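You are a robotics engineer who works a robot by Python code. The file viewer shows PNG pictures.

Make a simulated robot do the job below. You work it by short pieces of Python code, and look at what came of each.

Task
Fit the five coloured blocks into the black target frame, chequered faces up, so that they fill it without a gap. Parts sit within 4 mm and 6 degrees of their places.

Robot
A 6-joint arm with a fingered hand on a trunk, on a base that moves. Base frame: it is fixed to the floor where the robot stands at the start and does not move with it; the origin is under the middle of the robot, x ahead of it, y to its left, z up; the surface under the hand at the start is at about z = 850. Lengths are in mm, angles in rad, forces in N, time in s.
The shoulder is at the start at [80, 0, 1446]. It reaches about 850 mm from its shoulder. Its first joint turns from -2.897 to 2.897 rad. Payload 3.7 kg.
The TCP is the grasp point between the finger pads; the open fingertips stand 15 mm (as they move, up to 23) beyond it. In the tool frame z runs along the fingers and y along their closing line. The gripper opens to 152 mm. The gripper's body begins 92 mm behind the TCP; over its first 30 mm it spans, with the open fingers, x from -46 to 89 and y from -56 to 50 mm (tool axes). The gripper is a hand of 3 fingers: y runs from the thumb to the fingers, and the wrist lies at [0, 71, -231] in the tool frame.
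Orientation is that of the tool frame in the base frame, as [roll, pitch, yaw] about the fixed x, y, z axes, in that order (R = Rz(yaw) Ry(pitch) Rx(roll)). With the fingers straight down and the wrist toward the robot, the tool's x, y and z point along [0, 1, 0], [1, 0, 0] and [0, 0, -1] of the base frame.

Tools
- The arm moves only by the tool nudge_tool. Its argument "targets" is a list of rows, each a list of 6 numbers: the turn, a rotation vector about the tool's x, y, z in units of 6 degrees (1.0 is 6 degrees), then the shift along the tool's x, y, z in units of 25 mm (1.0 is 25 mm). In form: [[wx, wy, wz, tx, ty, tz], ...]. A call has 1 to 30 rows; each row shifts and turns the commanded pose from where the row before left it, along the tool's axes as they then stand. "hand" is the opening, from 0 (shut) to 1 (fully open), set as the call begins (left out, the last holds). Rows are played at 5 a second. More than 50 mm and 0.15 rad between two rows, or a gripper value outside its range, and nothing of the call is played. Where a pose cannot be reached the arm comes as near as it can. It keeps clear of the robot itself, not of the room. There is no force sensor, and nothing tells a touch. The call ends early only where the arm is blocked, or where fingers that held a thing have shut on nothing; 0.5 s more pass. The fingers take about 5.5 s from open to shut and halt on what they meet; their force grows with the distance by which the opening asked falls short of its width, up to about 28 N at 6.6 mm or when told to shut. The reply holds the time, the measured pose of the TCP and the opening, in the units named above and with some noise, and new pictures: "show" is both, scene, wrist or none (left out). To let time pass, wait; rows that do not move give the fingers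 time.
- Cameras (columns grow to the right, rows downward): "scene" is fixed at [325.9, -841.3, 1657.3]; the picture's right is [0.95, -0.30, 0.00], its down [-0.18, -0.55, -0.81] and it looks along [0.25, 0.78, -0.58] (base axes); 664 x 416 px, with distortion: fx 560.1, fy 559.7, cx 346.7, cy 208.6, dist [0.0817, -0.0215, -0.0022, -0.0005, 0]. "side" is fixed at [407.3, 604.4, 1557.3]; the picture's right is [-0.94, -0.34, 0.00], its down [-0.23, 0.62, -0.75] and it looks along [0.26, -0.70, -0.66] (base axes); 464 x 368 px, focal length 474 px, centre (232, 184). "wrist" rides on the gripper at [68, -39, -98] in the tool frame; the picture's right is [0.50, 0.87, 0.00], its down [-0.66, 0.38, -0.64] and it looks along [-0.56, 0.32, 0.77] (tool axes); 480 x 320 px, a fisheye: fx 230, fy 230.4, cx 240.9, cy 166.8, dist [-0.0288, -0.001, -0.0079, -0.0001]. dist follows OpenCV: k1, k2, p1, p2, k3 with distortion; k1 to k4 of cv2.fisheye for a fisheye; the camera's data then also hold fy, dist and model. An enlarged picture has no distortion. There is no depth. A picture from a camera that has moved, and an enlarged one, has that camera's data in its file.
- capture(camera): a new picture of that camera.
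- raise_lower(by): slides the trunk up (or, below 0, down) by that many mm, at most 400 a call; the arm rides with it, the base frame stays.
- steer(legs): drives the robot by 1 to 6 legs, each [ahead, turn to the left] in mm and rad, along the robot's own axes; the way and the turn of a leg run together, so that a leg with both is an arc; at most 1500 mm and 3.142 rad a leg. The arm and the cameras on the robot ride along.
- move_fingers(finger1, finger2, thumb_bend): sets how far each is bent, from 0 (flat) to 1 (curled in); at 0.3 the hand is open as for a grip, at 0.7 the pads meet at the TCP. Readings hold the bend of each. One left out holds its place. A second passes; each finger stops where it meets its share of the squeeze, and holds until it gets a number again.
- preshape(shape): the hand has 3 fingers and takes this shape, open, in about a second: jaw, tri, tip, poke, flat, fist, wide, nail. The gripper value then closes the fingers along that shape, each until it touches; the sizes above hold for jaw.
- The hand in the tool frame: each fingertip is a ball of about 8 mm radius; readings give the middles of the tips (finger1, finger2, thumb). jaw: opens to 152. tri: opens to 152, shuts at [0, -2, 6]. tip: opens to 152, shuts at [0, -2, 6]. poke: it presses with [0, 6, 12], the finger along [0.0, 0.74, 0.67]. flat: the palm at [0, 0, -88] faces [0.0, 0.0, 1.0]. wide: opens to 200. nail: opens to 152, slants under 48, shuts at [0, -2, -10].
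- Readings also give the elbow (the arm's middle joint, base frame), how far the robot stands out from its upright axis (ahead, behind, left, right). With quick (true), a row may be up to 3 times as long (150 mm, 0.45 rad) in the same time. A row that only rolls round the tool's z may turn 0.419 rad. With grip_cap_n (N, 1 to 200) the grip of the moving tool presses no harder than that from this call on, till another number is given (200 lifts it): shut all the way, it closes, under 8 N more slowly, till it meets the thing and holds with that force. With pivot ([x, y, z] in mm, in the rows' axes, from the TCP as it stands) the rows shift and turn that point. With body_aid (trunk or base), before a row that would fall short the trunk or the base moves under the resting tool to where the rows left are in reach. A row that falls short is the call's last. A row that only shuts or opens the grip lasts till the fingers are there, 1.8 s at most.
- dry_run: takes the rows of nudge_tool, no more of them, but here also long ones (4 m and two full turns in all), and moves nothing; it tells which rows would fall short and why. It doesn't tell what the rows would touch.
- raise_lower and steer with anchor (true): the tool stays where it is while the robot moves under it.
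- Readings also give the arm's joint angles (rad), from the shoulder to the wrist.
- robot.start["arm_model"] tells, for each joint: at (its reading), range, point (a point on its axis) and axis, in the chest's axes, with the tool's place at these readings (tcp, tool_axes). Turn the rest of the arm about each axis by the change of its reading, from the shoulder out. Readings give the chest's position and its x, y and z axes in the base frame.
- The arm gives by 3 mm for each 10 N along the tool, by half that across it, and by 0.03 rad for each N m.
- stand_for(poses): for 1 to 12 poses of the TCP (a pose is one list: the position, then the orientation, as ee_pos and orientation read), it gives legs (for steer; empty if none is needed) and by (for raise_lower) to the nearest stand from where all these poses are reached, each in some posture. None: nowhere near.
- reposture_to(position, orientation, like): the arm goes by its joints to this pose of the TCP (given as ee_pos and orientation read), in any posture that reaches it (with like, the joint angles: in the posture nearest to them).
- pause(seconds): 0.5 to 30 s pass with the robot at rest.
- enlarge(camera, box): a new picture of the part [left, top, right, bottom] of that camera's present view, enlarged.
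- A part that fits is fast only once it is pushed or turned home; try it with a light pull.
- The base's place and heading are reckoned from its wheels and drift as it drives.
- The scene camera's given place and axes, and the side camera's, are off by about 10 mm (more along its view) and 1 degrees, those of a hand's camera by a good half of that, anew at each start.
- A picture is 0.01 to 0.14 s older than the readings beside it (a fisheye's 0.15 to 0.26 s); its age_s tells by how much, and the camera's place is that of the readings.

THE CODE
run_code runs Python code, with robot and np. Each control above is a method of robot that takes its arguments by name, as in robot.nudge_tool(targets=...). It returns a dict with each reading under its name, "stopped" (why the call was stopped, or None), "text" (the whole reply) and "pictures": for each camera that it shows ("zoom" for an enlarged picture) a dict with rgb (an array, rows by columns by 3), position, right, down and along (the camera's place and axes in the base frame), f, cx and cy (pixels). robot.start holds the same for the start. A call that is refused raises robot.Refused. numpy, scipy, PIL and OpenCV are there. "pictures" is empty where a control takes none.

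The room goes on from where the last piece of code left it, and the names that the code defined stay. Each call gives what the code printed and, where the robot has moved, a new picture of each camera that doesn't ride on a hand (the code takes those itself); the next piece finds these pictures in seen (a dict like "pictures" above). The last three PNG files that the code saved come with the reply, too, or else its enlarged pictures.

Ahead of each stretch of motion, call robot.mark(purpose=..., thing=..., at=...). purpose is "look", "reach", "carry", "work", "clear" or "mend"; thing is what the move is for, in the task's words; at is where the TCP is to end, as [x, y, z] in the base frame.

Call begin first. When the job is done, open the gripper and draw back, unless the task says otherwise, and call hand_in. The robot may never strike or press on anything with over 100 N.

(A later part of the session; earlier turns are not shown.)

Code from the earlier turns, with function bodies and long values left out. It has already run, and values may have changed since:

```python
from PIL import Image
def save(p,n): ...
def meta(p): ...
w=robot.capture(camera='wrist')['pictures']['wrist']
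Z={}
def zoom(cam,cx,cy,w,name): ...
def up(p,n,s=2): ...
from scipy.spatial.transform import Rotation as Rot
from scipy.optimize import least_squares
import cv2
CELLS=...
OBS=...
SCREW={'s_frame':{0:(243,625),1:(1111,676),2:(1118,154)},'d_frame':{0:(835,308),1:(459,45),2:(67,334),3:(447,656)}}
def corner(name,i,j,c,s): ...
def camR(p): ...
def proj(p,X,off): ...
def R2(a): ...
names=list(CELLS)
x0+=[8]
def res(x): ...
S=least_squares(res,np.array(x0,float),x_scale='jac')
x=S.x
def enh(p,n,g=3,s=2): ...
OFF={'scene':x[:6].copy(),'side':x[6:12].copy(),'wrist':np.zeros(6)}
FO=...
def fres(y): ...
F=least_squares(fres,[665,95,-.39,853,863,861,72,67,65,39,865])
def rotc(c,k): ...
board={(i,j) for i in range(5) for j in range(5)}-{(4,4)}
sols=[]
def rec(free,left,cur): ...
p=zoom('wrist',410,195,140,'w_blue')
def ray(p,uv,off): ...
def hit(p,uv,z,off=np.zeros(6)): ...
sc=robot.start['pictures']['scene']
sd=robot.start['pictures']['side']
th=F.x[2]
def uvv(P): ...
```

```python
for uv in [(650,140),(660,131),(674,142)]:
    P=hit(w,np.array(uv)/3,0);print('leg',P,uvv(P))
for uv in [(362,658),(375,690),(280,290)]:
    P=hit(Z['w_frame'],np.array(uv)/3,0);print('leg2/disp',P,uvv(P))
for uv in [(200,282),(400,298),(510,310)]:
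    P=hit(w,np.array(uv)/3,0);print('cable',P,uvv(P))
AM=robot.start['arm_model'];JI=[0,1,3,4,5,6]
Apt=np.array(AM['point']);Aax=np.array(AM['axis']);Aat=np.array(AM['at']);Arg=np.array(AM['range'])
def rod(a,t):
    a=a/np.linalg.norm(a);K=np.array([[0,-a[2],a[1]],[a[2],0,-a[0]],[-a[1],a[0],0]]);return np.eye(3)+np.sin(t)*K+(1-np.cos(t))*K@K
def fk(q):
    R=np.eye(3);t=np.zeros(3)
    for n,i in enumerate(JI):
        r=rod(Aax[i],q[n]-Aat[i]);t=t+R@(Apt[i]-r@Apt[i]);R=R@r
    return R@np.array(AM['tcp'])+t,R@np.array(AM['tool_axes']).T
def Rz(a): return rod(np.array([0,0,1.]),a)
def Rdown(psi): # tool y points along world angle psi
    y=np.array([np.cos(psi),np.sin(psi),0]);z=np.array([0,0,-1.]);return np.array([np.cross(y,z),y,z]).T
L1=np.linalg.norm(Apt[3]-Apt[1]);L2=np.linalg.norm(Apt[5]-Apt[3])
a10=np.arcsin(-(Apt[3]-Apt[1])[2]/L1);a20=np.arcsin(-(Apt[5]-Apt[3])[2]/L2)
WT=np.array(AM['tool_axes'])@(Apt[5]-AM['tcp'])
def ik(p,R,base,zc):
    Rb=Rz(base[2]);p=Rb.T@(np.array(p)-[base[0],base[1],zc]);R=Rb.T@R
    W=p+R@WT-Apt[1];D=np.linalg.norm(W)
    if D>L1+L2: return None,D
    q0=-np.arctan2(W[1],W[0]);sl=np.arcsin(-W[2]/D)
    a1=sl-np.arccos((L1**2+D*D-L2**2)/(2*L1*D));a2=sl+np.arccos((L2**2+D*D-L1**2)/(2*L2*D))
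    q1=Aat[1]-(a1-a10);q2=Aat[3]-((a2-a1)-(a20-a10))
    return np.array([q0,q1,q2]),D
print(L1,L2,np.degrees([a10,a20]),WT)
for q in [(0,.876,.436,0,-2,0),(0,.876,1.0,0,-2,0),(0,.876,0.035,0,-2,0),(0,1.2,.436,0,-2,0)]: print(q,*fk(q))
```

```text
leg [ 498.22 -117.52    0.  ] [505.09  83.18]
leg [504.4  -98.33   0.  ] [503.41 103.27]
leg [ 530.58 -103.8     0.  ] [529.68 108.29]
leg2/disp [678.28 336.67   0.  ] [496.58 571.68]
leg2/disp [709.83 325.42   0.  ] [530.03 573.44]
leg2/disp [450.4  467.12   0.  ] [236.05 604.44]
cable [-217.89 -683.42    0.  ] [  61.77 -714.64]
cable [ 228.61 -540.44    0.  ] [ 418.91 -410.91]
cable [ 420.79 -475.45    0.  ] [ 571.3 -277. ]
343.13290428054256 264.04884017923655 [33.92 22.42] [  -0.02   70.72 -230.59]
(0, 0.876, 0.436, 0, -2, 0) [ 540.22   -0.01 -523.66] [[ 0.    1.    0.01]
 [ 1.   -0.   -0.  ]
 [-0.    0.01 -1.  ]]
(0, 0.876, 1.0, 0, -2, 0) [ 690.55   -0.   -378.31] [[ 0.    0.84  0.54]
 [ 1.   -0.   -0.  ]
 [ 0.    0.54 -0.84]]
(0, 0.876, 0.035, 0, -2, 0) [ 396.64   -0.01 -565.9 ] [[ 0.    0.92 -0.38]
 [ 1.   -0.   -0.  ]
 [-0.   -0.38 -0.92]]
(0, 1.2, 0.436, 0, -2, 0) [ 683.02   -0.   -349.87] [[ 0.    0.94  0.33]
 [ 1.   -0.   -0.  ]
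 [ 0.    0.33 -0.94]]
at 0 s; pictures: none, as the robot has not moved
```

```python
HAX=np.array(AM['tool_axes'])@Aax[6]; DF=a20-np.arcsin(-Aax[4][2])
def ik(p,R,base,zc,flip=False):
    # vectorised over zc
    zc=np.atleast_1d(zc).astype(float);Rb=Rz(base[2]);p=Rb.T@(np.array(p,float)-[base[0],base[1],0]);R=Rb.T@R
    W=p+R@WT-Apt[1];dh=np.hypot(W[0],W[1]);H=zc-W[2];D=np.hypot(dh,H);b=np.arctan2(W[1],W[0]);sl=np.arctan2(H,dh)
    a1=sl+np.arccos(np.clip((L1**2+D*D-L2**2)/(2*L1*D),-1,1));a2=sl-np.arccos(np.clip((L2**2+D*D-L1**2)/(2*L2*D),-1,1))
    q1=Aat[1]-(a1-a10);q2=Aat[3]-((a2-a1)-(a20-a10));al=a2-DF
    R=Rz(-b)@R;h=R@HAX;tx=R[:,0]
    f=np.c_[np.cos(al),0*al,-np.sin(al)];dn=np.c_[-np.sin(al),0*al,-np.cos(al)]
    q5=-np.arccos(np.clip(f@h,-1,1));q4=np.arctan2(h[1],dn@h)
    n=np.cross(f,h);n/=np.linalg.norm(n,axis=1)[:,None]
    q6=np.arctan2(np.cross(n,tx)@h,n@tx)
    if flip: q5=-q5;q4=q4-np.sign(q4)*np.pi;q6=q6-np.sign(q6)*np.pi
    Q=np.c_[-b+0*al,q1,q2,q4,q5,q6]
    return Q,D
Q,D=ik([600,100,900],Rdown(2.0),(0,0,0),1300);print(Q,D,*fk(Q[0]),Rdown(2.0))
ZC=np.arange(1100,1479,7.)
def okz(p,psi,base,m=0.03,flip=False,Dm=604):
    Q,D=ik(p,Rdown(psi),base,ZC,flip)
    return (D<Dm)&np.all((Q>Arg[JI,0]+m)&(Q<Arg[JI,1]-m),axis=1)
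SOL=sols[0];c=26.
POSE={n:x[15+4*i:][:3].copy() for i,n in enumerate(names)};HT={'blue':20,'yellow':28,'green':36,'red':44,'orange':52}
def f2w(g): return F.x[:2]+R2(F.x[2])@(np.array(g)-65)
def f2l(n,g): k,d=SOL[n];return R2(-k*np.pi/2)@(np.array(g)-np.array(d)*c)
def l2w(n,l): return POSE[n][:2]+R2(POSE[n][2])@l
GR={'blue':[((47,91),0)],'yellow':[((0,45),180)],'green':[((60,0),-90),((71,52),90)],'red':[((98,91),0),((59,91),180)],'orange':[((124,39),0)]}
def rng(o): return (int(ZC[o].min()),int(ZC[o].max())) if o.any() else None
def options(base):
    out={}
    for n in GR:
        out[n]=[]
        for g,a in GR[n]:
            for pm in (0,120,-120):
                pl=F.x[2]+np.radians(a+pm);pk=pl-(F.x[2]+SOL[n][0]*np.pi/2-POSE[n][2]);d=(pl-pk+np.pi)%(2*np.pi)-np.pi
                A=l2w(n,f2l(n,g));B=f2w(g);z=850+HT[n]+4
                lift={'blue':25,'yellow':35,'green':42,'red':50,'orange':58}[n]
                o1=okz([*A,z],pk,base)&okz([*A,z+lift],pk,base)
                if not o1.any(): continue
                o2=okz([*B,z+4],pl,base)&okz([*B,z+lift],pl,base)
                if not o2.any(): continue
                q6=[ik([*(A+(B-A)*t),z+lift],Rdown(pk+d*t),base,1350)[0][0,5] for t in np.linspace(0,1,5)]
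                if np.abs(np.diff(q6)).max()>3: continue
                out[n].append((a,pm,rng(o1),rng(o2)))
    return out
for su in (140,180,220,260,300):
    for sv in (60,120,180,240,300,360):
        s=R2(th)@[su,sv];b=(s[0]-80,s[1],0);o=options(b)
        print(su,sv,'ALL' if all(o.values()) else '',{n[0]:len(v) for n,v in o.items()})
        if all(o.values()):
            for n in o: print('    ',n,o[n])
```

```text
[[-0.32  0.75  1.16 -0.71 -1.77 -1.87]] [544.53] [ 599.99  100.04 -400.01] [[-0.91 -0.42  0.  ]
 [-0.42  0.91  0.  ]
 [-0.    0.   -1.  ]] [[-0.91 -0.42  0.  ]
 [-0.42  0.91  0.  ]
 [-0.    0.   -1.  ]]
140 60  {'b': 0, 'y': 0, 'g': 0, 'r': 1, 'o': 0}
140 120  {'b': 0, 'y': 0, 'g': 0, 'r': 0, 'o': 0}
140 180  {'b': 0, 'y': 0, 'g': 0, 'r': 0, 'o': 0}
140 240  {'b': 0, 'y': 0, 'g': 1, 'r': 0, 'o': 0}
140 300  {'b': 0, 'y': 0, 'g': 1, 'r': 0, 'o': 0}
140 360  {'b': 1, 'y': 0, 'g': 1, 'r': 0, 'o': 0}
180 60  {'b': 0, 'y': 0, 'g': 1, 'r': 1, 'o': 0}
180 120  {'b': 0, 'y': 0, 'g': 1, 'r': 0, 'o': 0}
180 180  {'b': 0, 'y': 0, 'g': 0, 'r': 0, 'o': 0}
180 240  {'b': 2, 'y': 0, 'g': 0, 'r': 0, 'o': 0}
180 300  {'b': 2, 'y': 0, 'g': 0, 'r': 0, 'o': 0}
180 360  {'b': 2, 'y': 0, 'g': 1, 'r': 0, 'o': 0}
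220 60  {'b': 0, 'y': 0, 'g': 1, 'r': 1, 'o': 0}
220 120  {'b': 1, 'y': 0, 'g': 1, 'r': 0, 'o': 0}
220 180  {'b': 2, 'y': 0, 'g': 0, 'r': 0, 'o': 0}
220 240  {'b': 2, 'y': 0, 'g': 0, 'r': 0, 'o': 0}
220 300  {'b': 2, 'y': 0, 'g': 0, 'r': 0, 'o': 0}
220 360  {'b': 2, 'y': 1, 'g': 1, 'r': 0, 'o': 0}
260 60  {'b': 1, 'y': 1, 'g': 1, 'r': 2, 'o': 0}
260 120  {'b': 2, 'y': 0, 'g': 0, 'r': 1, 'o': 0}
260 180  {'b': 2, 'y': 0, 'g': 0, 'r': 0, 'o': 0}
260 240  {'b': 2, 'y': 0, 'g': 0, 'r': 0, 'o': 0}
260 300  {'b': 2, 'y': 0, 'g': 0, 'r': 0, 'o': 0}
260 360  {'b': 2, 'y': 1, 'g': 0, 'r': 0, 'o': 0}
300 60  {'b': 1, 'y': 2, 'g': 0, 'r': 2, 'o': 0}
300 120  {'b': 2, 'y': 1, 'g': 0, 'r': 1, 'o': 0}
300 180  {'b': 2, 'y': 0, 'g': 0, 'r': 1, 'o': 0}
300 240  {'b': 2, 'y': 0, 'g': 0, 'r': 0, 'o': 0}
300 300  {'b': 2, 'y': 0, 'g': 0, 'r': 0, 'o': 0}
300 360  {'b': 2, 'y': 1, 'g': 0, 'r': 0, 'o': 0}
at 0 s; pictures: none, as the robot has not moved
```

```python
for z in (875,910,960):
    print('z',z)
    for psi in (0,20,30,40,50,60,70,80,90,105,120,140,160,168,172,176,180):
        s=''
        for fl in (False,True):
            ds=[d for d in range(150,720,5) if okz([80+d,0,z],np.radians(psi),(0,0,0),m=0.01,flip=fl,Dm=606).any()]
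            if ds: s+=f"  {'flip' if fl else 'norm'} {min(ds)}-{max(ds)} zc at max {rng(okz([80+max(ds),0,z],np.radians(psi),(0,0,0),m=0.01,flip=fl,Dm=606))}"
        print(psi,s)
```

```text
z 875
0   norm 390-450 zc at max (1415, 1415)
20   norm 385-465 zc at max (1394, 1394)
30   norm 380-480 zc at max (1373, 1373)
40   norm 370-505 zc at max (1331, 1331)
50   norm 345-525 zc at max (1296, 1296)
60   norm 295-555 zc at max (1226, 1226)
70   norm 150-575 zc at max (1149, 1163)
80   norm 150-585 zc at max (1100, 1177)
90   norm 150-600 zc at max (1100, 1149)
105   norm 150-620 zc at max (1100, 1121)
120   norm 150-635 zc at max (1100, 1163)
140   norm 150-655 zc at max (1100, 1163)  flip 490-605 zc at max (1352, 1352)
160   norm 150-670 zc at max (1100, 1149)  flip 150-655 zc at max (1247, 1247)
168   norm 150-670 zc at max (1100, 1177)  flip 150-570 zc at max (1443, 1443)
172   norm 150-675 zc at max (1100, 1135)
176   norm 150-560 zc at max (1457, 1457)
180 
z 910
0   norm 425-450 zc at max (1450, 1450)
20   norm 425-465 zc at max (1429, 1429)
30   norm 425-480 zc at max (1408, 1408)
40   norm 420-505 zc at max (1366, 1366)
50   norm 405-525 zc at max (1331, 1331)
60   norm 380-555 zc at max (1261, 1261)
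70   norm 325-575 zc at max (1184, 1198)
80   norm 195-585 zc at max (1128, 1212)
90   norm 150-600 zc at max (1100, 1184)
105   norm 150-620 zc at max (1121, 1156)
120   norm 150-635 zc at max (1100, 1198)
140   norm 150-655 zc at max (1100, 1198)  flip 535-605 zc at max (1387, 1387)
160   norm 150-670 zc at max (1100, 1184)  flip 485-655 zc at max (1282, 1282)
168   norm 150-670 zc at max (1100, 1212)  flip 150-570 zc at max (1478, 1478)
172   norm 150-675 zc at max (1114, 1170)
176   norm 150-175 zc at max (1478, 1478)
180 
z 960
0 
20   norm 465-470 zc at max (1471, 1471)
30   norm 465-485 zc at max (1450, 1450)
40   norm 465-500 zc at max (1429, 1429)
50   norm 460-525 zc at max (1380, 1387)
60   norm 450-555 zc at max (1310, 1310)
70   norm 420-575 zc at max (1233, 1247)
80   norm 370-585 zc at max (1177, 1261)
90   norm 270-600 zc at max (1149, 1233)
105   norm 150-620 zc at max (1177, 1205)
120   norm 150-635 zc at max (1135, 1247)
140   norm 150-655 zc at max (1128, 1254)  flip 580-615 zc at max (1415, 1415)
160   norm 150-670 zc at max (1149, 1233)  flip 560-655 zc at max (1331, 1331)
168   norm 150-670 zc at max (1114, 1261)
172   norm 150-675 zc at max (1163, 1219)
176   norm 150-150 zc at max (1471, 1478)
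180
at 0 s; pictures: none, as the robot has not moved
```

```python
GR={'blue':[((47,91),0)],'yellow':[((0,45),180)],'green':[((60,0),-90),((71,52),90)],'red':[((98,91),0),((59,91),180),((88,114),45)],'orange':[((124,39),0),((114,16),-45),((118,20),-33)]}
for su in (240,260,280,300,320):
    for sv in (40,70,100,130,160,200,260,320):
        s=R2(th)@[su,sv];b=(s[0]-80,s[1],0);o=options(b)
        print(su,sv,np.round(b[:2]),'ALL' if all(o.values()) else '',{n[0]:len(v) for n,v in o.items()})
        if sum(bool(v) for v in o.values())>=5:
            for n in o: print('    ',n,o[n])
```

```text
240 40 [157. -55.]  {'b': 0, 'y': 1, 'g': 1, 'r': 2, 'o': 1}
240 70 [168. -28.]  {'b': 1, 'y': 0, 'g': 1, 'r': 2, 'o': 1}
240 100 [180.  -0.]  {'b': 1, 'y': 0, 'g': 1, 'r': 0, 'o': 0}
240 130 [192.  28.]  {'b': 1, 'y': 0, 'g': 0, 'r': 0, 'o': 0}
240 160 [203.  55.]  {'b': 2, 'y': 0, 'g': 0, 'r': 0, 'o': 0}
240 200 [218.  92.]  {'b': 2, 'y': 0, 'g': 0, 'r': 0, 'o': 0}
240 260 [242. 148.]  {'b': 2, 'y': 0, 'g': 0, 'r': 0, 'o': 0}
240 320 [265. 203.]  {'b': 2, 'y': 0, 'g': 0, 'r': 0, 'o': 0}
260 40 [175. -63.] ALL {'b': 1, 'y': 1, 'g': 1, 'r': 2, 'o': 1}
     blue [(0, -120, (1100, 1135), (1254, 1478))]
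     yellow [(180, 0, (1303, 1450), (1275, 1478))]
     green [(90, -120, (1478, 1478), (1443, 1478))]
     red [(0, 120, (1275, 1478), (1401, 1464)), (0, -120, (1401, 1429), (1191, 1478))]
     orange [(-33, 0, (1100, 1282), (1471, 1478))]
260 70 [187. -35.]  {'b': 1, 'y': 1, 'g': 1, 'r': 2, 'o': 0}
260 100 [198.  -8.]  {'b': 1, 'y': 0, 'g': 0, 'r': 1, 'o': 0}
260 130 [210.  20.]  {'b': 2, 'y': 0, 'g': 0, 'r': 0, 'o': 0}
260 160 [222.  48.]  {'b': 2, 'y': 0, 'g': 0, 'r': 0, 'o': 0}
260 200 [237.  85.]  {'b': 2, 'y': 0, 'g': 0, 'r': 0, 'o': 0}
260 260 [260. 140.]  {'b': 2, 'y': 0, 'g': 0, 'r': 0, 'o': 0}
260 320 [283. 195.]  {'b': 2, 'y': 0, 'g': 0, 'r': 0, 'o': 0}
280 40 [194. -71.]  {'b': 1, 'y': 1, 'g': 0, 'r': 2, 'o': 1}
280 70 [205. -43.]  {'b': 1, 'y': 1, 'g': 1, 'r': 2, 'o': 0}
280 100 [217. -15.]  {'b': 2, 'y': 0, 'g': 0, 'r': 1, 'o': 0}
280 130 [228.  12.]  {'b': 2, 'y': 0, 'g': 0, 'r': 1, 'o': 0}
280 160 [240.  40.]  {'b': 2, 'y': 0, 'g': 0, 'r': 0, 'o': 0}
280 200 [255.  77.]  {'b': 2, 'y': 0, 'g': 0, 'r': 0, 'o': 0}
280 260 [278. 132.]  {'b': 2, 'y': 0, 'g': 0, 'r': 0, 'o': 0}
280 320 [302. 188.]  {'b': 2, 'y': 0, 'g': 0, 'r': 0, 'o': 0}
300 40 [212. -78.]  {'b': 1, 'y': 2, 'g': 0, 'r': 2, 'o': 0}
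300 70 [224. -51.]  {'b': 2, 'y': 2, 'g': 1, 'r': 2, 'o': 0}
300 100 [235. -23.]  {'b': 2, 'y': 1, 'g': 0, 'r': 1, 'o': 0}
300 130 [247.   5.]  {'b': 2, 'y': 1, 'g': 0, 'r': 1, 'o': 0}
300 160 [258.  32.]  {'b': 2, 'y': 0, 'g': 0, 'r': 1, 'o': 0}
300 200 [274.  69.]  {'b': 2, 'y': 0, 'g': 0, 'r': 0, 'o': 0}
300 260 [297. 125.]  {'b': 2, 'y': 0, 'g': 0, 'r': 0, 'o': 0}
300 320 [320. 180.]  {'b': 2, 'y': 0, 'g': 0, 'r': 0, 'o': 0}
320 40 [231. -86.]  {'b': 0, 'y': 2, 'g': 0, 'r': 2, 'o': 0}
320 70 [242. -58.]  {'b': 2, 'y': 2, 'g': 0, 'r': 2, 'o': 0}
320 100 [254. -31.]  {'b': 2, 'y': 1, 'g': 0, 'r': 1, 'o': 0}
320 130 [265.  -3.]  {'b': 2, 'y': 1, 'g': 0, 'r': 0, 'o': 0}
320 160 [277.  25.]  {'b': 2, 'y': 1, 'g': 0, 'r': 0, 'o': 0}
320 200 [292.  62.]  {'b': 2, 'y': 1, 'g': 0, 'r': 0, 'o': 0}
320 260 [315. 117.]  {'b': 2, 'y': 0, 'g': 0, 'r': 0, 'o': 0}
320 320 [338. 172.]  {'b': 2, 'y': 0, 'g': 0, 'r': 0, 'o': 0}
at 0 s; pictures: none, as the robot has not moved
```

```python
def marg(p,psi,base):
    Q,D=ik(p,Rdown(psi),base,ZC);m=np.degrees(np.minimum(Q-Arg[JI,0],Arg[JI,1]-Q)[:,[0,1,3,4,5]].min(axis=1));m[D>603]=-99;return m
def desc(m): 
    return f"best {m.max():5.1f}@{int(ZC[m.argmax()])} >=3:{rng(m>=3)}"
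CAND=[('blue',(47,91),-120),('blue',(47,91),120),('yellow',(0,45),-60),('yellow',(0,45),180),('green',(75,26),-90),('green',(70,53),-30),('red',(98,91),-120),('orange',(116,18),-38),('orange',(124,39),0)]
for hd,d in [(0,215),(-8,208),(0,150),(0,90),(-8,90)]:
    h=np.radians(hd);b=(d*np.cos(h),d*np.sin(h),h);print('BASE',np.round(b,2),'leg',np.hypot(500-b[0],-108-b[1]))
    for n,g,a in CAND:
        pl=F.x[2]+np.radians(a);pk=pl-(F.x[2]+SOL[n][0]*np.pi/2-POSE[n][2]);A=l2w(n,f2l(n,g));B=f2w(g);z=850+HT[n]+3
        print(f'{n:7}{a:5}',' | '.join(desc(marg([*P,zz],ps,b)) for P,zz,ps in [(A,z,pk),(A,z+28,pk),(B,z+26,pl),(B,z+4,pl)]))
```

```text
BASE [215.   0.   0.] leg 304.7769676337108
blue    -120 best  51.1@1345 >=3:(1100, 1345) | best  51.1@1373 >=3:(1100, 1373) | best  18.1@1478 >=3:(1226, 1478) | best  19.8@1478 >=3:(1205, 1478)
blue     120 best  24.2@1212 >=3:(1100, 1212) | best  24.2@1240 >=3:(1100, 1240) | best  11.7@1478 >=3:(1429, 1478) | best  16.0@1478 >=3:(1408, 1478)
yellow   -60 best   7.6@1317 >=3:(1303, 1317) | best   7.6@1345 >=3:(1331, 1345) | best  18.4@1478 >=3:(1387, 1478) | best  22.0@1478 >=3:(1366, 1478)
yellow   180 best  -3.2@1478 >=3:None | best  -3.8@1478 >=3:None | best  41.9@1478 >=3:(1282, 1478) | best  45.9@1478 >=3:(1261, 1478)
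green    -90 best -12.1@1478 >=3:None | best -17.8@1478 >=3:None | best  31.9@1478 >=3:(1310, 1478) | best  35.7@1478 >=3:(1289, 1478)
green    -30 best  16.6@1478 >=3:(1401, 1478) | best  12.0@1478 >=3:(1429, 1478) | best   2.3@1478 >=3:None | best   6.5@1478 >=3:(1464, 1478)
red     -120 best  16.0@1443 >=3:(1394, 1443) | best  16.0@1471 >=3:(1422, 1471) | best  22.4@1478 >=3:(1226, 1478) | best  24.2@1478 >=3:(1205, 1478)
orange   -38 best  10.6@1436 >=3:(1275, 1436) | best  10.6@1464 >=3:(1303, 1464) | best   1.7@1478 >=3:None | best   5.9@1478 >=3:(1464, 1478)
orange     0 best  50.3@1359 >=3:(1100, 1359) | best  50.3@1387 >=3:(1100, 1387) | best  -6.2@1478 >=3:None | best   0.0@1478 >=3:None
BASE [205.98 -28.95  -0.14] leg 304.4658808829317
blue    -120 best  44.6@1303 >=3:(1100, 1303) | best  44.6@1331 >=3:(1100, 1331) | best  11.5@1478 >=3:(1282, 1478) | best  12.8@1478 >=3:(1254, 1478)
blue     120 best -99.0@1100 >=3:None | best -99.0@1100 >=3:None | best  12.3@1478 >=3:(1429, 1478) | best  17.1@1478 >=3:(1408, 1478)
yellow   -60 best   7.7@1303 >=3:(1289, 1303) | best   7.7@1331 >=3:(1317, 1331) | best  23.1@1478 >=3:(1359, 1478) | best  26.9@1478 >=3:(1331, 1478)
yellow   180 best   5.7@1478 >=3:(1443, 1478) | best   3.6@1478 >=3:(1471, 1478) | best  39.1@1478 >=3:(1282, 1478) | best  43.1@1478 >=3:(1261, 1478)
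green    -90 best -13.8@1478 >=3:None | best -19.6@1478 >=3:None | best  36.2@1478 >=3:(1289, 1478) | best  40.1@1478 >=3:(1261, 1478)
green    -30 best  11.4@1478 >=3:(1429, 1478) | best   6.7@1478 >=3:(1457, 1478) | best   6.8@1478 >=3:(1464, 1478) | best  11.1@1478 >=3:(1436, 1478)
red     -120 best  20.4@1457 >=3:(1387, 1457) | best  17.8@1478 >=3:(1415, 1478) | best  16.7@1478 >=3:(1212, 1478) | best  18.3@1478 >=3:(1184, 1478)
orange   -38 best   4.3@1387 >=3:(1373, 1387) | best   4.3@1415 >=3:(1401, 1415) | best   5.8@1478 >=3:(1464, 1478) | best  10.1@1478 >=3:(1443, 1478)
orange     0 best  48.1@1296 >=3:(1100, 1296) | best  48.1@1324 >=3:(1100, 1324) | best  -1.4@1478 >=3:None | best   6.2@1478 >=3:(1471, 1478)
BASE [150.   0.   0.] leg 366.2840427864692
blue    -120 best -99.0@1100 >=3:None | best -99.0@1100 >=3:None | best  22.3@1478 >=3:(1184, 1478) | best  24.5@1478 >=3:(1163, 1478)
blue     120 best -99.0@1100 >=3:None | best -99.0@1100 >=3:None | best  21.4@1478 >=3:(1380, 1478) | best  27.3@1478 >=3:(1359, 1478)
yellow   -60 best -99.0@1100 >=3:None | best -99.0@1100 >=3:None | best  20.4@1478 >=3:(1373, 1478) | best  24.2@1478 >=3:(1345, 1478)
yellow   180 best  -2.2@1408 >=3:None | best  -2.2@1436 >=3:None | best  41.5@1478 >=3:(1254, 1478) | best  44.1@1478 >=3:(1233, 1478)
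green    -90 best  -7.4@1478 >=3:None | best -13.5@1478 >=3:None | best  35.7@1478 >=3:(1275, 1478) | best  39.8@1478 >=3:(1254, 1478)
green    -30 best  17.8@1478 >=3:(1387, 1478) | best  13.1@1478 >=3:(1415, 1478) | best  11.1@1478 >=3:(1443, 1478) | best  17.6@1478 >=3:(1422, 1478)
red     -120 best   8.5@1324 >=3:(1303, 1324) | best   8.5@1352 >=3:(1331, 1352) | best  26.3@1478 >=3:(1170, 1478) | best  28.7@1478 >=3:(1149, 1478)
orange   -38 best  10.3@1296 >=3:(1100, 1296) | best  10.3@1324 >=3:(1100, 1324) | best  13.1@1478 >=3:(1436, 1478) | best  18.1@1471 >=3:(1415, 1471)
orange     0 best -99.0@1100 >=3:None | best -99.0@1100 >=3:None | best  -2.2@1415 >=3:None | best  -1.8@1394 >=3:None
BASE [90.  0.  0.] leg 423.985848820453
blue    -120 best -99.0@1100 >=3:None | best -99.0@1100 >=3:None | best  27.4@1478 >=3:(1121, 1478) | best  30.7@1478 >=3:(1100, 1478)
blue     120 best -99.0@1100 >=3:None | best -99.0@1100 >=3:None | best  27.3@1436 >=3:(1317, 1436) | best  25.1@1408 >=3:(1296, 1408)
yellow   -60 best -99.0@1100 >=3:None | best -99.0@1100 >=3:None | best  25.1@1478 >=3:(1345, 1478) | best  29.5@1478 >=3:(1317, 1478)
yellow   180 best  -3.1@1254 >=3:None | best  -3.1@1282 >=3:None | best  40.0@1478 >=3:(1212, 1478) | best  42.8@1478 >=3:(1191, 1478)
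green    -90 best   2.5@1478 >=3:None | best  -5.4@1478 >=3:None | best  42.5@1478 >=3:(1219, 1478) | best  47.4@1478 >=3:(1198, 1478)
green    -30 best  20.9@1478 >=3:(1373, 1478) | best  16.1@1478 >=3:(1401, 1478) | best  10.5@1408 >=3:(1380, 1408) | best  10.9@1387 >=3:(1359, 1387)
red     -120 best -99.0@1100 >=3:None | best -99.0@1100 >=3:None | best  32.7@1478 >=3:(1100, 1478) | best  37.4@1478 >=3:(1100, 1478)
orange   -38 best -99.0@1100 >=3:None | best -99.0@1100 >=3:None | best   8.8@1380 >=3:(1359, 1380) | best   9.1@1359 >=3:(1338, 1359)
orange     0 best -99.0@1100 >=3:None | best -99.0@1100 >=3:None | best -99.0@1100 >=3:None | best -99.0@1100 >=3:None
BASE [ 89.12 -12.53  -0.14] leg 421.8226508031485
blue    -120 best -99.0@1100 >=3:None | best -99.0@1100 >=3:None | best  24.3@1478 >=3:(1107, 1478) | best  27.6@1478 >=3:(1100, 1478)
blue     120 best -99.0@1100 >=3:None | best -99.0@1100 >=3:None | best  23.6@1415 >=3:(1317, 1415) | best  24.0@1394 >=3:(1296, 1394)
yellow   -60 best -99.0@1100 >=3:None | best -99.0@1100 >=3:None | best  27.5@1478 >=3:(1324, 1478) | best  32.0@1478 >=3:(1303, 1478)
yellow   180 best  -0.1@1254 >=3:None | best  -0.1@1282 >=3:None | best  43.6@1478 >=3:(1212, 1478) | best  46.5@1478 >=3:(1191, 1478)
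green    -90 best   2.1@1478 >=3:None | best  -6.1@1478 >=3:None | best  44.6@1478 >=3:(1205, 1478) | best  49.6@1478 >=3:(1184, 1478)
green    -30 best  18.9@1478 >=3:(1387, 1478) | best  14.0@1478 >=3:(1415, 1478) | best  11.3@1401 >=3:(1373, 1401) | best  11.6@1380 >=3:(1352, 1380)
red     -120 best -99.0@1100 >=3:None | best -99.0@1100 >=3:None | best  30.2@1478 >=3:(1100, 1478) | best  35.6@1478 >=3:(1100, 1478)
orange   -38 best -99.0@1100 >=3:None | best -99.0@1100 >=3:None | best  10.8@1380 >=3:(1352, 1380) | best  11.1@1359 >=3:(1331, 1359)
orange     0 best -99.0@1100 >=3:None | best -99.0@1100 >=3:None | best -99.0@1100 >=3:None | best -99.0@1100 >=3:None
at 0 s; pictures: none, as the robot has not moved
```

```python
from scipy.ndimage import map_coordinates, gaussian_filter
G=dict(c=26.,s=0.5)
def outline(n):
    C=CELLS[n];E={}
    for i,j in C:
        if (i,j-1) not in C:E[(i,j)]=(i+1,j)
        if (i+1,j) not in C:E[(i+1,j)]=(i+1,j+1)
        if (i,j+1) not in C:E[(i+1,j+1)]=(i,j+1)
        if (i-1,j) not in C:E[(i,j+1)]=(i,j)
    p=[min(E)]
    while E[p[-1]]!=p[0]:p.append(E[p[-1]])
    return [q for k,q in enumerate(p) if tuple(np.subtract(q,p[k-1]))!=tuple(np.subtract(p[(k+1)%len(p)],q))]
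OUT={n:outline(n) for n in names}
def pedges(n,s=None,h=None):
    s=G['s'] if s is None else s;h=HT[n] if h is None else h;P=[corner(n,i,j,26.,s) for i,j in OUT[n]];E=[]
    for k in range(len(P)):
        a,b=P[k-1],P[k];E+=[[[*a,h],[*b,h]],[[*a,0],[*b,0]],[[*a,0],[*a,h]]]
    for i,j in CELLS[n]:
        if (i+1,j) in CELLS[n]:E.append([[26*i+26,26*j+1,h],[26*i+26,26*j+25,h]])
        if (i,j+1) in CELLS[n]:E.append([[26*i+1,26*j+26,h],[26*i+25,26*j+26,h]])
    return np.array(E,float)
def pboxes(n):
    B=[];s=G['s']+0.12
    for i,j in CELLS[n]:
        for a,b in((1,0),(0,1)):
            if (i+a,j+b) in CELLS[n]:B.append([[26*i+s,26*j+s,-0.5],[26*(i+a+1)-s,26*(j+b+1)-s,HT[n]-.12]])
    return np.array(B)
FD=np.array([72.4,66.6,65.3,39.5,9.7,8.5,11.3]) # wo,wt,wi,wc,zt,zm,zc ; frame origin: grid corner on the floor
def fedges(d=None):
    wo,wt,wi,wc,zt,zm,zc=FD if d is None else d;E=[];sq=[(-1,-1),(1,-1),(1,1),(-1,1)]
    for k in range(4):
        a,b=np.array(sq[k-1]),np.array(sq[k])
        for ww,z in((wo,zt),(wo,0),(wi,zm),(wi,0),(wt,zt)):E.append([[*(65+a*ww),z],[*(65+b*ww),z]])
    for z in(0,zc):E+=[[[65+wc,65+wc,z],[129,65+wc,z]],[[65+wc,65+wc,z],[65+wc,129,z]]]
    return np.array(E,float)
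def fboxes():
    wo,wt,wi,wc,zt,zm,zc=FD;e=.15;B=[]
    for ww,z in((wi,zm),(wt,zt)):
        a,b,c_,d=65-wo+e,65-ww-e,65+ww+e,65+wo-e
        B+=[[[a,a,-1],[b,d,z-e]],[[c_,a,-1],[d,d,z-e]],[[a,a,-1],[d,b,z-e]],[[a,c_,-1],[d,d,z-e]]]
    B.append([[65+wc+e,65+wc+e,-1],[129.5,129.5,zc-e]]);return np.array(B)
def T(R,t): M=np.eye(4);M[:3,:3]=R;M[:3,3]=t;return M
def ap(M,X): return np.asarray(X)@M[:3,:3].T+M[:3,3]
inv=np.linalg.inv
def edges(n): return fedges() if n=='frame' else pedges(n)
def campos(p,off): return np.array(p['position'])+camR(p)@off[:3]
def toolT(r): return T(Rot.from_euler('xyz',r['orientation']).as_matrix(),r['ee_pos'])
BW=np.eye(4) # odometry frame -> vision world
def spheres(r):
    M=BW@toolT(r);S=[]
    for t in np.array(r['fingertips']):
        rr=np.hypot(*t[:2]);u=np.array([*t[:2]/rr,0]);k=(84-rr)/76
        pts=[u*38+[0,0,-85],u*(66-26*k)+[0,0,-45+10*k],u*(80-56*k)+[0,0,-15+6*k],t]
        for a,b,rad in zip(pts,pts[1:],(16,15,11.5)):
            for f in np.linspace(0,1,5):S.append([*ap(M,a+(b-a)*f),rad])
    for q,rad in(((0,0,-125),42),((0,-30,-105),24),((26,15,-105),24),((-26,15,-105),24),((0,25,-175),42),((0,71,-231),50)):S.append([*ap(M,q),rad])
    return np.array(S)
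def visible(X,C,W,sph):
    ok=np.ones(len(X),bool)
    for n,M in W.items():
        I=inv(M);o=ap(I,X);d=ap(I,C)-o;d[np.abs(d)<1e-9]=1e-9
        for lo,hi in (fboxes() if n=='frame' else pboxes(n)):
            t1=(lo-o)/d;t2=(hi-o)/d;a=np.minimum(t1,t2).max(1);b=np.maximum(t1,t2).min(1);ok&=~((a<b)&(b>0))
    if sph is not None:
        d=C-X;L=np.linalg.norm(d,axis=1);d=d/L[:,None]
        for s in sph:
            t=np.clip(((s[:3]-X)*d).sum(1),0,L);ok&=np.linalg.norm(X+d*t[:,None]-s[:3],axis=1)>s[3]
    return ok
def match(p,off,n,W,rad,step=2.5,thr=2.5):
    E=edges(n);ei=[];tt=[]
    for k,(a,b) in enumerate(E):
        L=np.linalg.norm(b-a);m=max(1,int((L-3)/step));ei+=[k]*m;tt+=list((1.5+(np.arange(m)+.5)*(L-3)/m)/L)
    ei=np.array(ei);tt=np.array(tt);X=ap(W[n],E[ei,0]+(E[ei,1]-E[ei,0])*tt[:,None]);X2=ap(W[n],E[ei,0]+(E[ei,1]-E[ei,0])*(tt[:,None]+.01))
    C=campos(p,off);u=proj(p,X,off);d=proj(p,X2,off)-u;d/=np.linalg.norm(d,axis=1)[:,None];N=np.c_[-d[:,1],d[:,0]]
    H,Wd=p['rgb'].shape[:2];m=rad+4
    ok=((X-C)@camR(p)[:,2]>20)&(u[:,0]>m)&(u[:,0]<Wd-m)&(u[:,1]>m)&(u[:,1]<H-m)
    if not ok.any(): return None
    ok&=visible(X,C,W,spheres(p['r']) if 'r' in p else None)
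    if ok.sum()<3: return None
    ei,tt,u,d,N=ei[ok],tt[ok],u[ok],d[ok],N[ok]
    if 'sm' not in p:p['sm']=gaussian_filter(np.asarray(p['rgb']).astype(np.float32),(.6,.6,0))
    ss=np.arange(-rad-1,rad+1.01,.25);al=np.arange(-2,3)
    q=u[:,None,None,:]+N[:,None,None,:]*ss[None,:,None,None]+d[:,None,None,:]*al[None,None,:,None]-.5
    pr=np.stack([map_coordinates(p['sm'][...,ch],[q[...,1],q[...,0]],order=1,mode='nearest').mean(2) for ch in range(3)],-1)
    g=np.sqrt(((pr[:,6:]-pr[:,:-6])**2).mean(-1))/1.5;s2=ss[3:-3]
    pk=np.zeros_like(g,bool);pk[:,1:-1]=(g[:,1:-1]>=g[:,:-2])&(g[:,1:-1]>g[:,2:])
    sc_=np.where(pk&(g>thr),np.sqrt(g)*np.exp(-.5*(s2/(rad*.8))**2),0);k=sc_.argmax(1);ok=sc_.max(1)>0
    if ok.sum()<3: return None
    return dict(ei=ei[ok],tt=tt[ok],u=(u+N*s2[k][:,None])[ok],N=N[ok])
def eres(p,off,M,E,m):
    X=ap(M,E[m['ei'],0]+(E[m['ei'],1]-E[m['ei'],0])*m['tt'][:,None]);return ((proj(p,X,off)-m['u'])*m['N']).sum(1)
def overlay(p,off,W,fn=None,s=2,g=1.5):
    a=cv2.resize(np.clip(np.asarray(p['rgb'])*float(g),0,255).astype(np.uint8),None,fx=s,fy=s,interpolation=cv2.INTER_CUBIC);C=campos(p,off)
    for n in W:
        X=np.vstack([np.linspace(e[0],e[1],int(np.linalg.norm(e[1]-e[0])/1.5)+2) for e in edges(n)]);X=ap(W[n],X)
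        X=X[visible(X,C,W,spheres(p['r']) if 'r' in p else None)&((X-C)@camR(p)[:,2]>20)]
        if len(X):
            for u in proj(p,X,off)*s:
                if abs(u).max()<5000: cv2.circle(a,(int(u[0]),int(u[1])),1,(255,0,255),-1)
    if 'r' in p:
        X=ap(BW@toolT(p['r']),p['r']['fingertips'])
        for P,u in zip(X,proj(p,X,off)*s): cv2.circle(a,(int(u[0]),int(u[1])),int(8*s*p['f']/((P-C)@camR(p)[:,2])),(255,255,0),1)
    if fn:Image.fromarray(a).save(fn)
    return a
def shot(cam,P,wd=None):
    base={'scene':sc,'side':sd}[cam];Wd,H=(664,416) if cam=='scene' else (464,368);wd=wd or (112 if cam=='scene' else 78);h=wd*H/Wd
    u=proj(base,P,OFF[cam])[0];l=int(np.clip(u[0]-wd/2,0,Wd-wd));t=int(np.clip(u[1]-h/2,0,H-h-1))
    r=robot.enlarge(camera=cam,box=[l,t,l+wd,t+int(h)]);p=r['pictures']['zoom'];p['cam']=cam;p['r']=r if 'ee_pos' in r else LAST;return p
def wshot(box=None):
    r=robot.enlarge(camera='wrist',box=box) if box else robot.capture(camera='wrist');p=r['pictures']['zoom' if box else 'wrist'];p['cam']='wrist';p['r']=r if 'ee_pos' in r else LAST;return p
LAST=robot.start
W={n:T(Rz(POSE[n][2]),[*POSE[n][:2],x[12]]) for n in names};W['frame']=T(Rz(F.x[2]),[*f2w((0,0)),F.x[3]])
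COM={n:np.array([*((np.array(list(CELLS[n])).mean(0)+.5)*26),HT[n]/2]) for n in names}
P0=[shot(cm,ap(W[n],COM[n])) for n in names for cm in('scene','side')]+[shot('scene',ap(W['frame'],[65,65,0]))]+[shot('side',ap(W['frame'],[a,b,0])) for a in(25,105) for b in (25,105)]
WP0=[wshot(),wshot([145,110,355,290]),wshot([250,20,440,200])]
print(P0[0]['r'].keys())
for p in P0[:6]: print(p['r']['ee_pos'],p['r']['orientation'],p['r']['time_s'])
for p in WP0: print(p['position'],p['along'].tolist())
def unpack(y):
    W={n:T(Rz(y[13+3*i+2]),[*y[13+3*i:][:2],y[12]]) for i,n in enumerate(names)};W['frame']=T(Rz(y[31]),y[28:31])
    return {'scene':y[:6],'side':y[6:12]},W,y[32:39],y[39],y[40:45]
y=np.r_[OFF['scene'],OFF['side'],x[12],np.concatenate([POSE[n] for n in names]),W['frame'][:3,3],F.x[2],FD,.5,[HT[n] for n in names]]
for rad in (3,2):
    O,W,_,_,_=unpack(y);MM=[(p,n,m) for p in P0 for n in W if (m:=match(p,O[p['cam']],n,W,rad))]
    def rr(y):
        O,W,fd,s,hh=unpack(y);E={n:pedges(n,s,hh[i]) for i,n in enumerate(names)};E['frame']=fedges(fd)
        return np.concatenate([eres(p,O[p['cam']],W[n],E[n],m) for p,n,m in MM]+[np.r_[o[:3]/[7,7,12],o[3:]/.012]*.3 for o in O.values()]+[[(y[12]-850)/5*.3]])
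    S=least_squares(rr,y,x_scale='jac',loss='soft_l1',f_scale=.4,max_nfev=25);y=S.x;print(len(S.fun),np.median(np.abs(S.fun)),S.fun.std())
O,W,fd,s_,hh=unpack(y);print(O,fd,s_,hh,y[12],y[28:31],np.degrees(y[31]))
overlay(P0[10],O['scene'],W,'a.png',g=2.5);overlay(P0[3],O['side'],W,'b.png');overlay(WP0[0],np.zeros(6),W,'c.png',3);
```

```text
dict_keys(['stopped', 'text', 'time_s', 'ee_pos', 'orientation', 'grip_width', 'shape', 'bend', 'fingertips', 'joint angles', 'elbow', 'trunk travel left (down, up)', 'robot x, y, heading', 'stands out', 'chest position', 'chest axes', 'pictures', 'arm_model'])
[538.4, 21.3, 922.1] [-3.141, 0.0, 1.572] 0.0
[538.4, 21.3, 922.1] [-3.141, 0.0, 1.572] 0.0
[538.4, 21.3, 922.1] [-3.141, 0.0, 1.572] 0.0
[538.4, 21.3, 922.1] [-3.141, 0.0, 1.572] 0.0
[538.4, 21.3, 922.1] [-3.141, 0.0, 1.572] 0.0
[538.4, 21.3, 922.1] [-3.141, 0.0, 1.572] 0.0
[ 498.9   87.7 1021.5] [0.3241, -0.5565, -0.7651]
[ 498.9   87.7 1021.5] [0.3241, -0.5565, -0.7651]
[ 498.9   87.7 1021.5] [0.3241, -0.5565, -0.7651]
4578 0.14678937122456565 0.37908148501641004
4578 0.15056957282902142 0.35134476998685193
{'scene': array([-0.35,  0.99,  4.75,  0.  , -0.  , -0.  ]), 'side': array([ 0.16, -3.24, -5.  , -0.01,  0.  ,  0.  ])} [72.43 66.58 65.38 39.43  9.93  8.1  11.58] 0.5634718855879249 [52.11 20.07 28.   43.99 36.08] 849.1205403501255 [581.07  59.76 854.11] -22.605372517242422
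at 0 s; pictures: a.png, b.png, c.png
```

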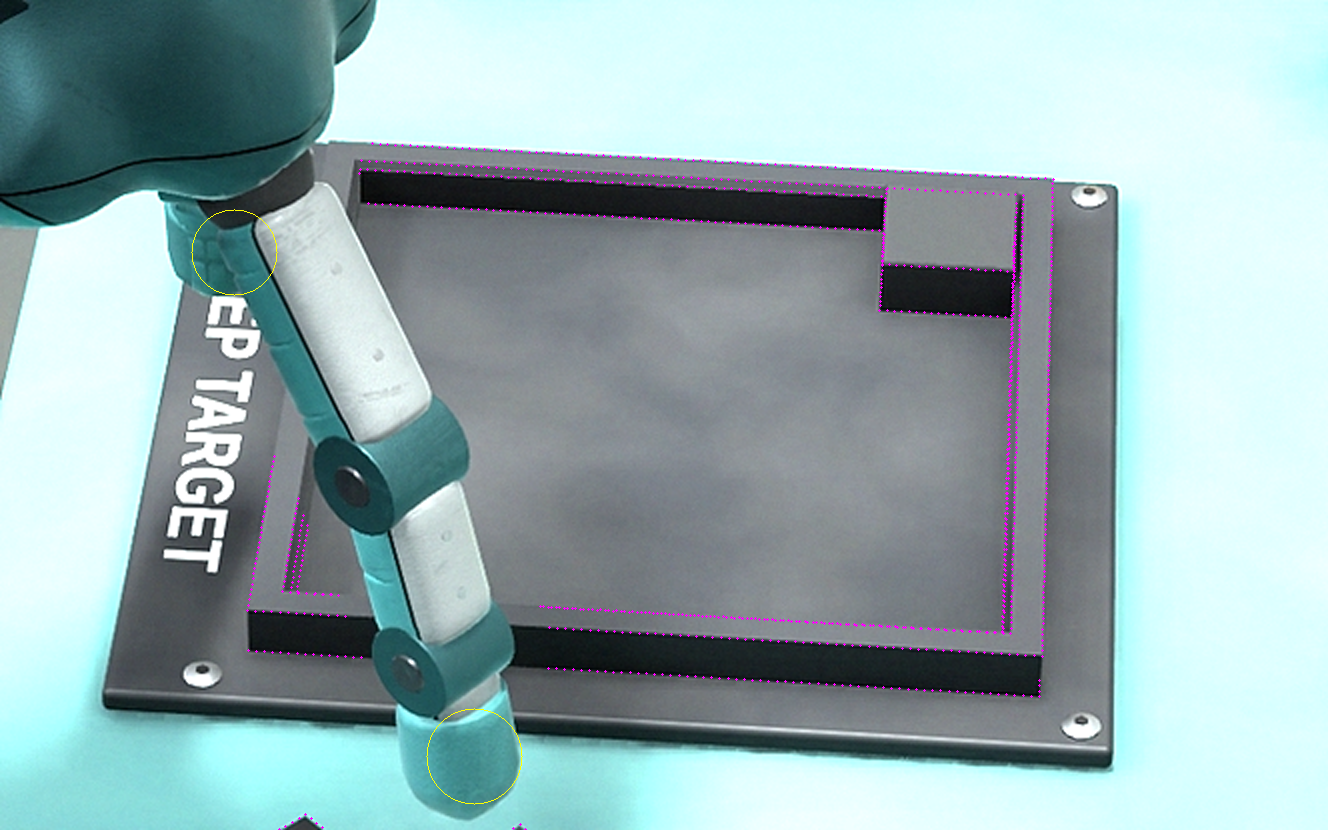

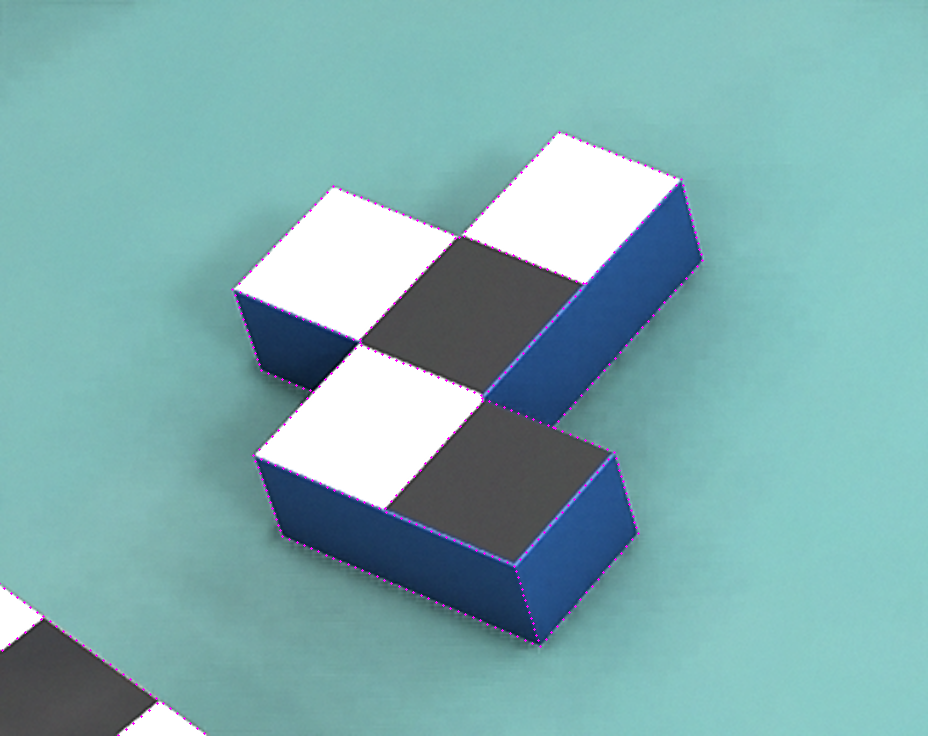

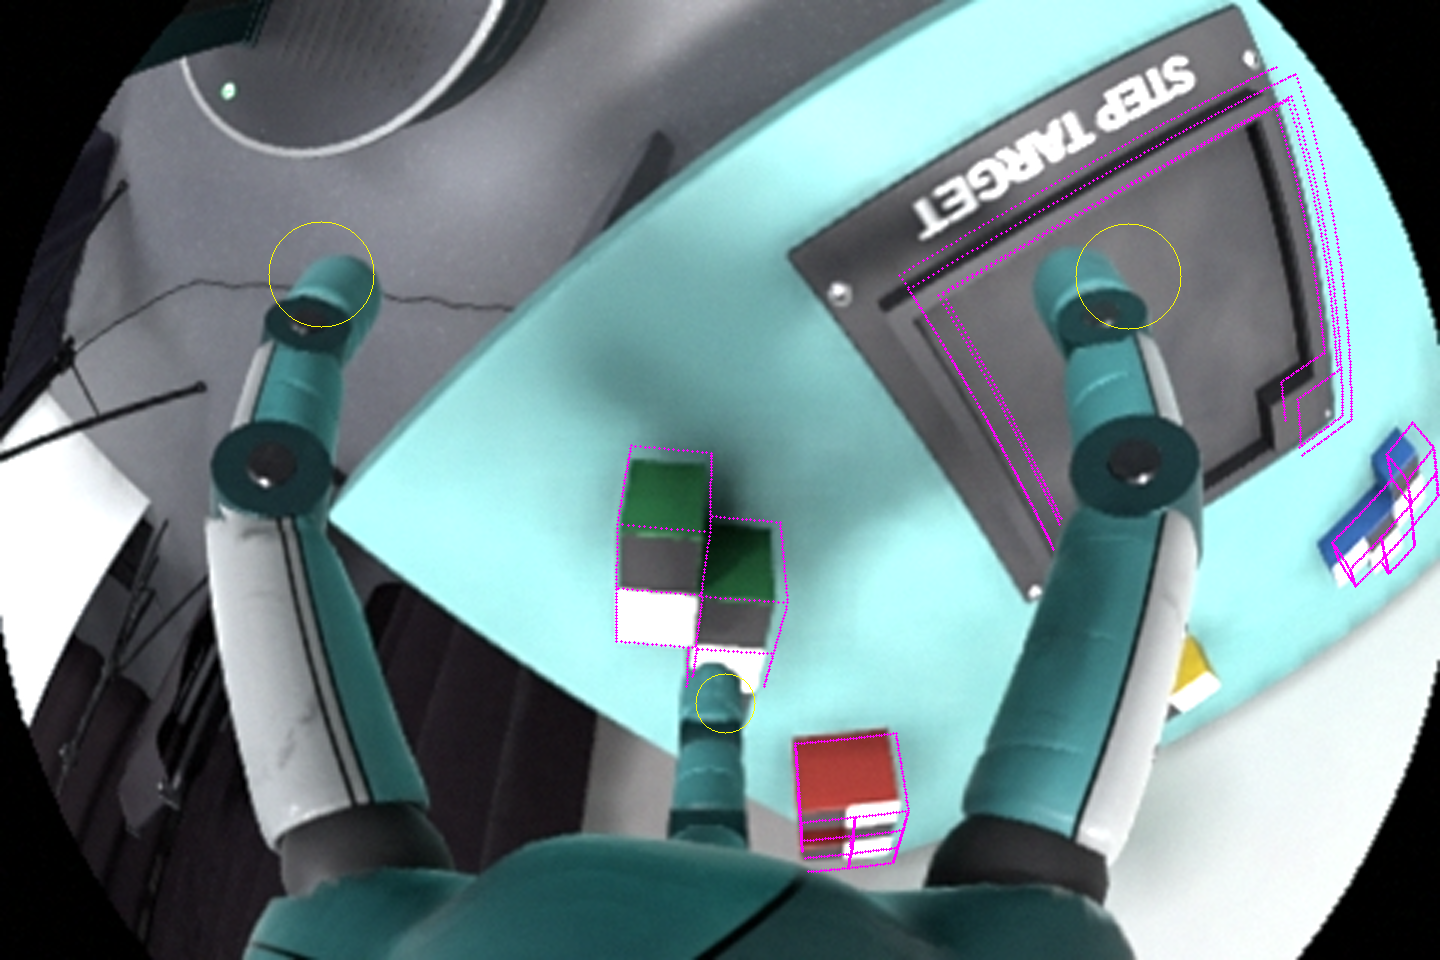

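```python
OFF.update(O);FD=fd.copy();G['s']=0.55;ZT=y[12];ZF=y[30]
pts=[('w_green','green',(0,0,1),(449,437)),('w_green','green',(0,1,1),(609,447)),('w_green','green',(2,0,1),(446,643)),('w_green','green',(0,0,0),(473,299)),('w_green','red',(0,2,1),(1012,995)),('w_green','red',(0,0,0),(782,842)),('w_frame','blue',(1,0,0),(872,1377)),('w_frame','blue',(0,3,0),(1123,1213))]
def r0(o):
    r=[proj(Z[k],ap(W[n],[*corner(n,i,j,26,.5),t*HT[n]]),o)[0]-np.array(u)/3 for k,n,(i,j,t),u in pts]
    r+=[proj(Z['w_frame'],ap(W['frame'],X),o)[0]-np.array(u)/3 for X,u in [((-7.4,137.4,0),(880,722)),((-7.4,137.4,10),(925,718)),((-7.4,-7.4,0),(264,1135))]]
    return np.concatenate(r)
o=least_squares(r0,np.zeros(6),x_scale='jac');print(o.x,o.fun)
def fitcam(ps,o,W,rads=(3,2,1.5),use=None):
    for rad in rads:
        MM=[(p,n,m) for p in ps for n in (use or W) if (m:=match(p,o,n,W,rad))];E={n:edges(n) for n in W}
        S=least_squares(lambda o:np.concatenate([eres(p,o,W[n],E[n],m) for p,n,m in MM]),o,x_scale='jac',loss='soft_l1',f_scale=.3);o=S.x
    return o,(len(S.fun),round(float(np.median(np.abs(S.fun))),3))
for ps in (WP0[:1],WP0[1:],WP0):
    ow,q=fitcam(ps,o.x,W);print(ow[:3],np.degrees(ow[3:]),q)
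OFF['wrist']=ow
tips=ap(toolT(LAST),LAST['fingertips'])
a=[overlay(shot('side',tips[i]+[0,0,20]),OFF['side'],{}) for i in(0,2)];Image.fromarray(np.hstack(a)).save('a.png')
overlay(shot('scene',tips[2]+[20,0,30]),OFF['scene'],{},'b.png');overlay(WP0[0],ow,W,'c.png',3);
```

```text
[  5.44  -3.09 -17.13  -0.    -0.02   0.  ] [-0.05 -0.18 -0.17  0.68  0.58 -0.46  0.27 -0.21 -0.34  0.91  0.08 -0.46 -0.35 -0.15  0.   -0.3  -0.46  0.17  0.59 -0.18 -0.63 -0.07]
[  5.15  -2.81 -16.73] [-0.08 -0.77  0.25] (1110, 0.246)
[  4.65  -2.92 -16.78] [-0.03 -0.69  0.3 ] (1318, 0.227)
[  4.73  -2.79 -16.77] [-0.02 -0.7   0.29] (2425, 0.246)
at 0 s; pictures: a.png, b.png, c.png
```

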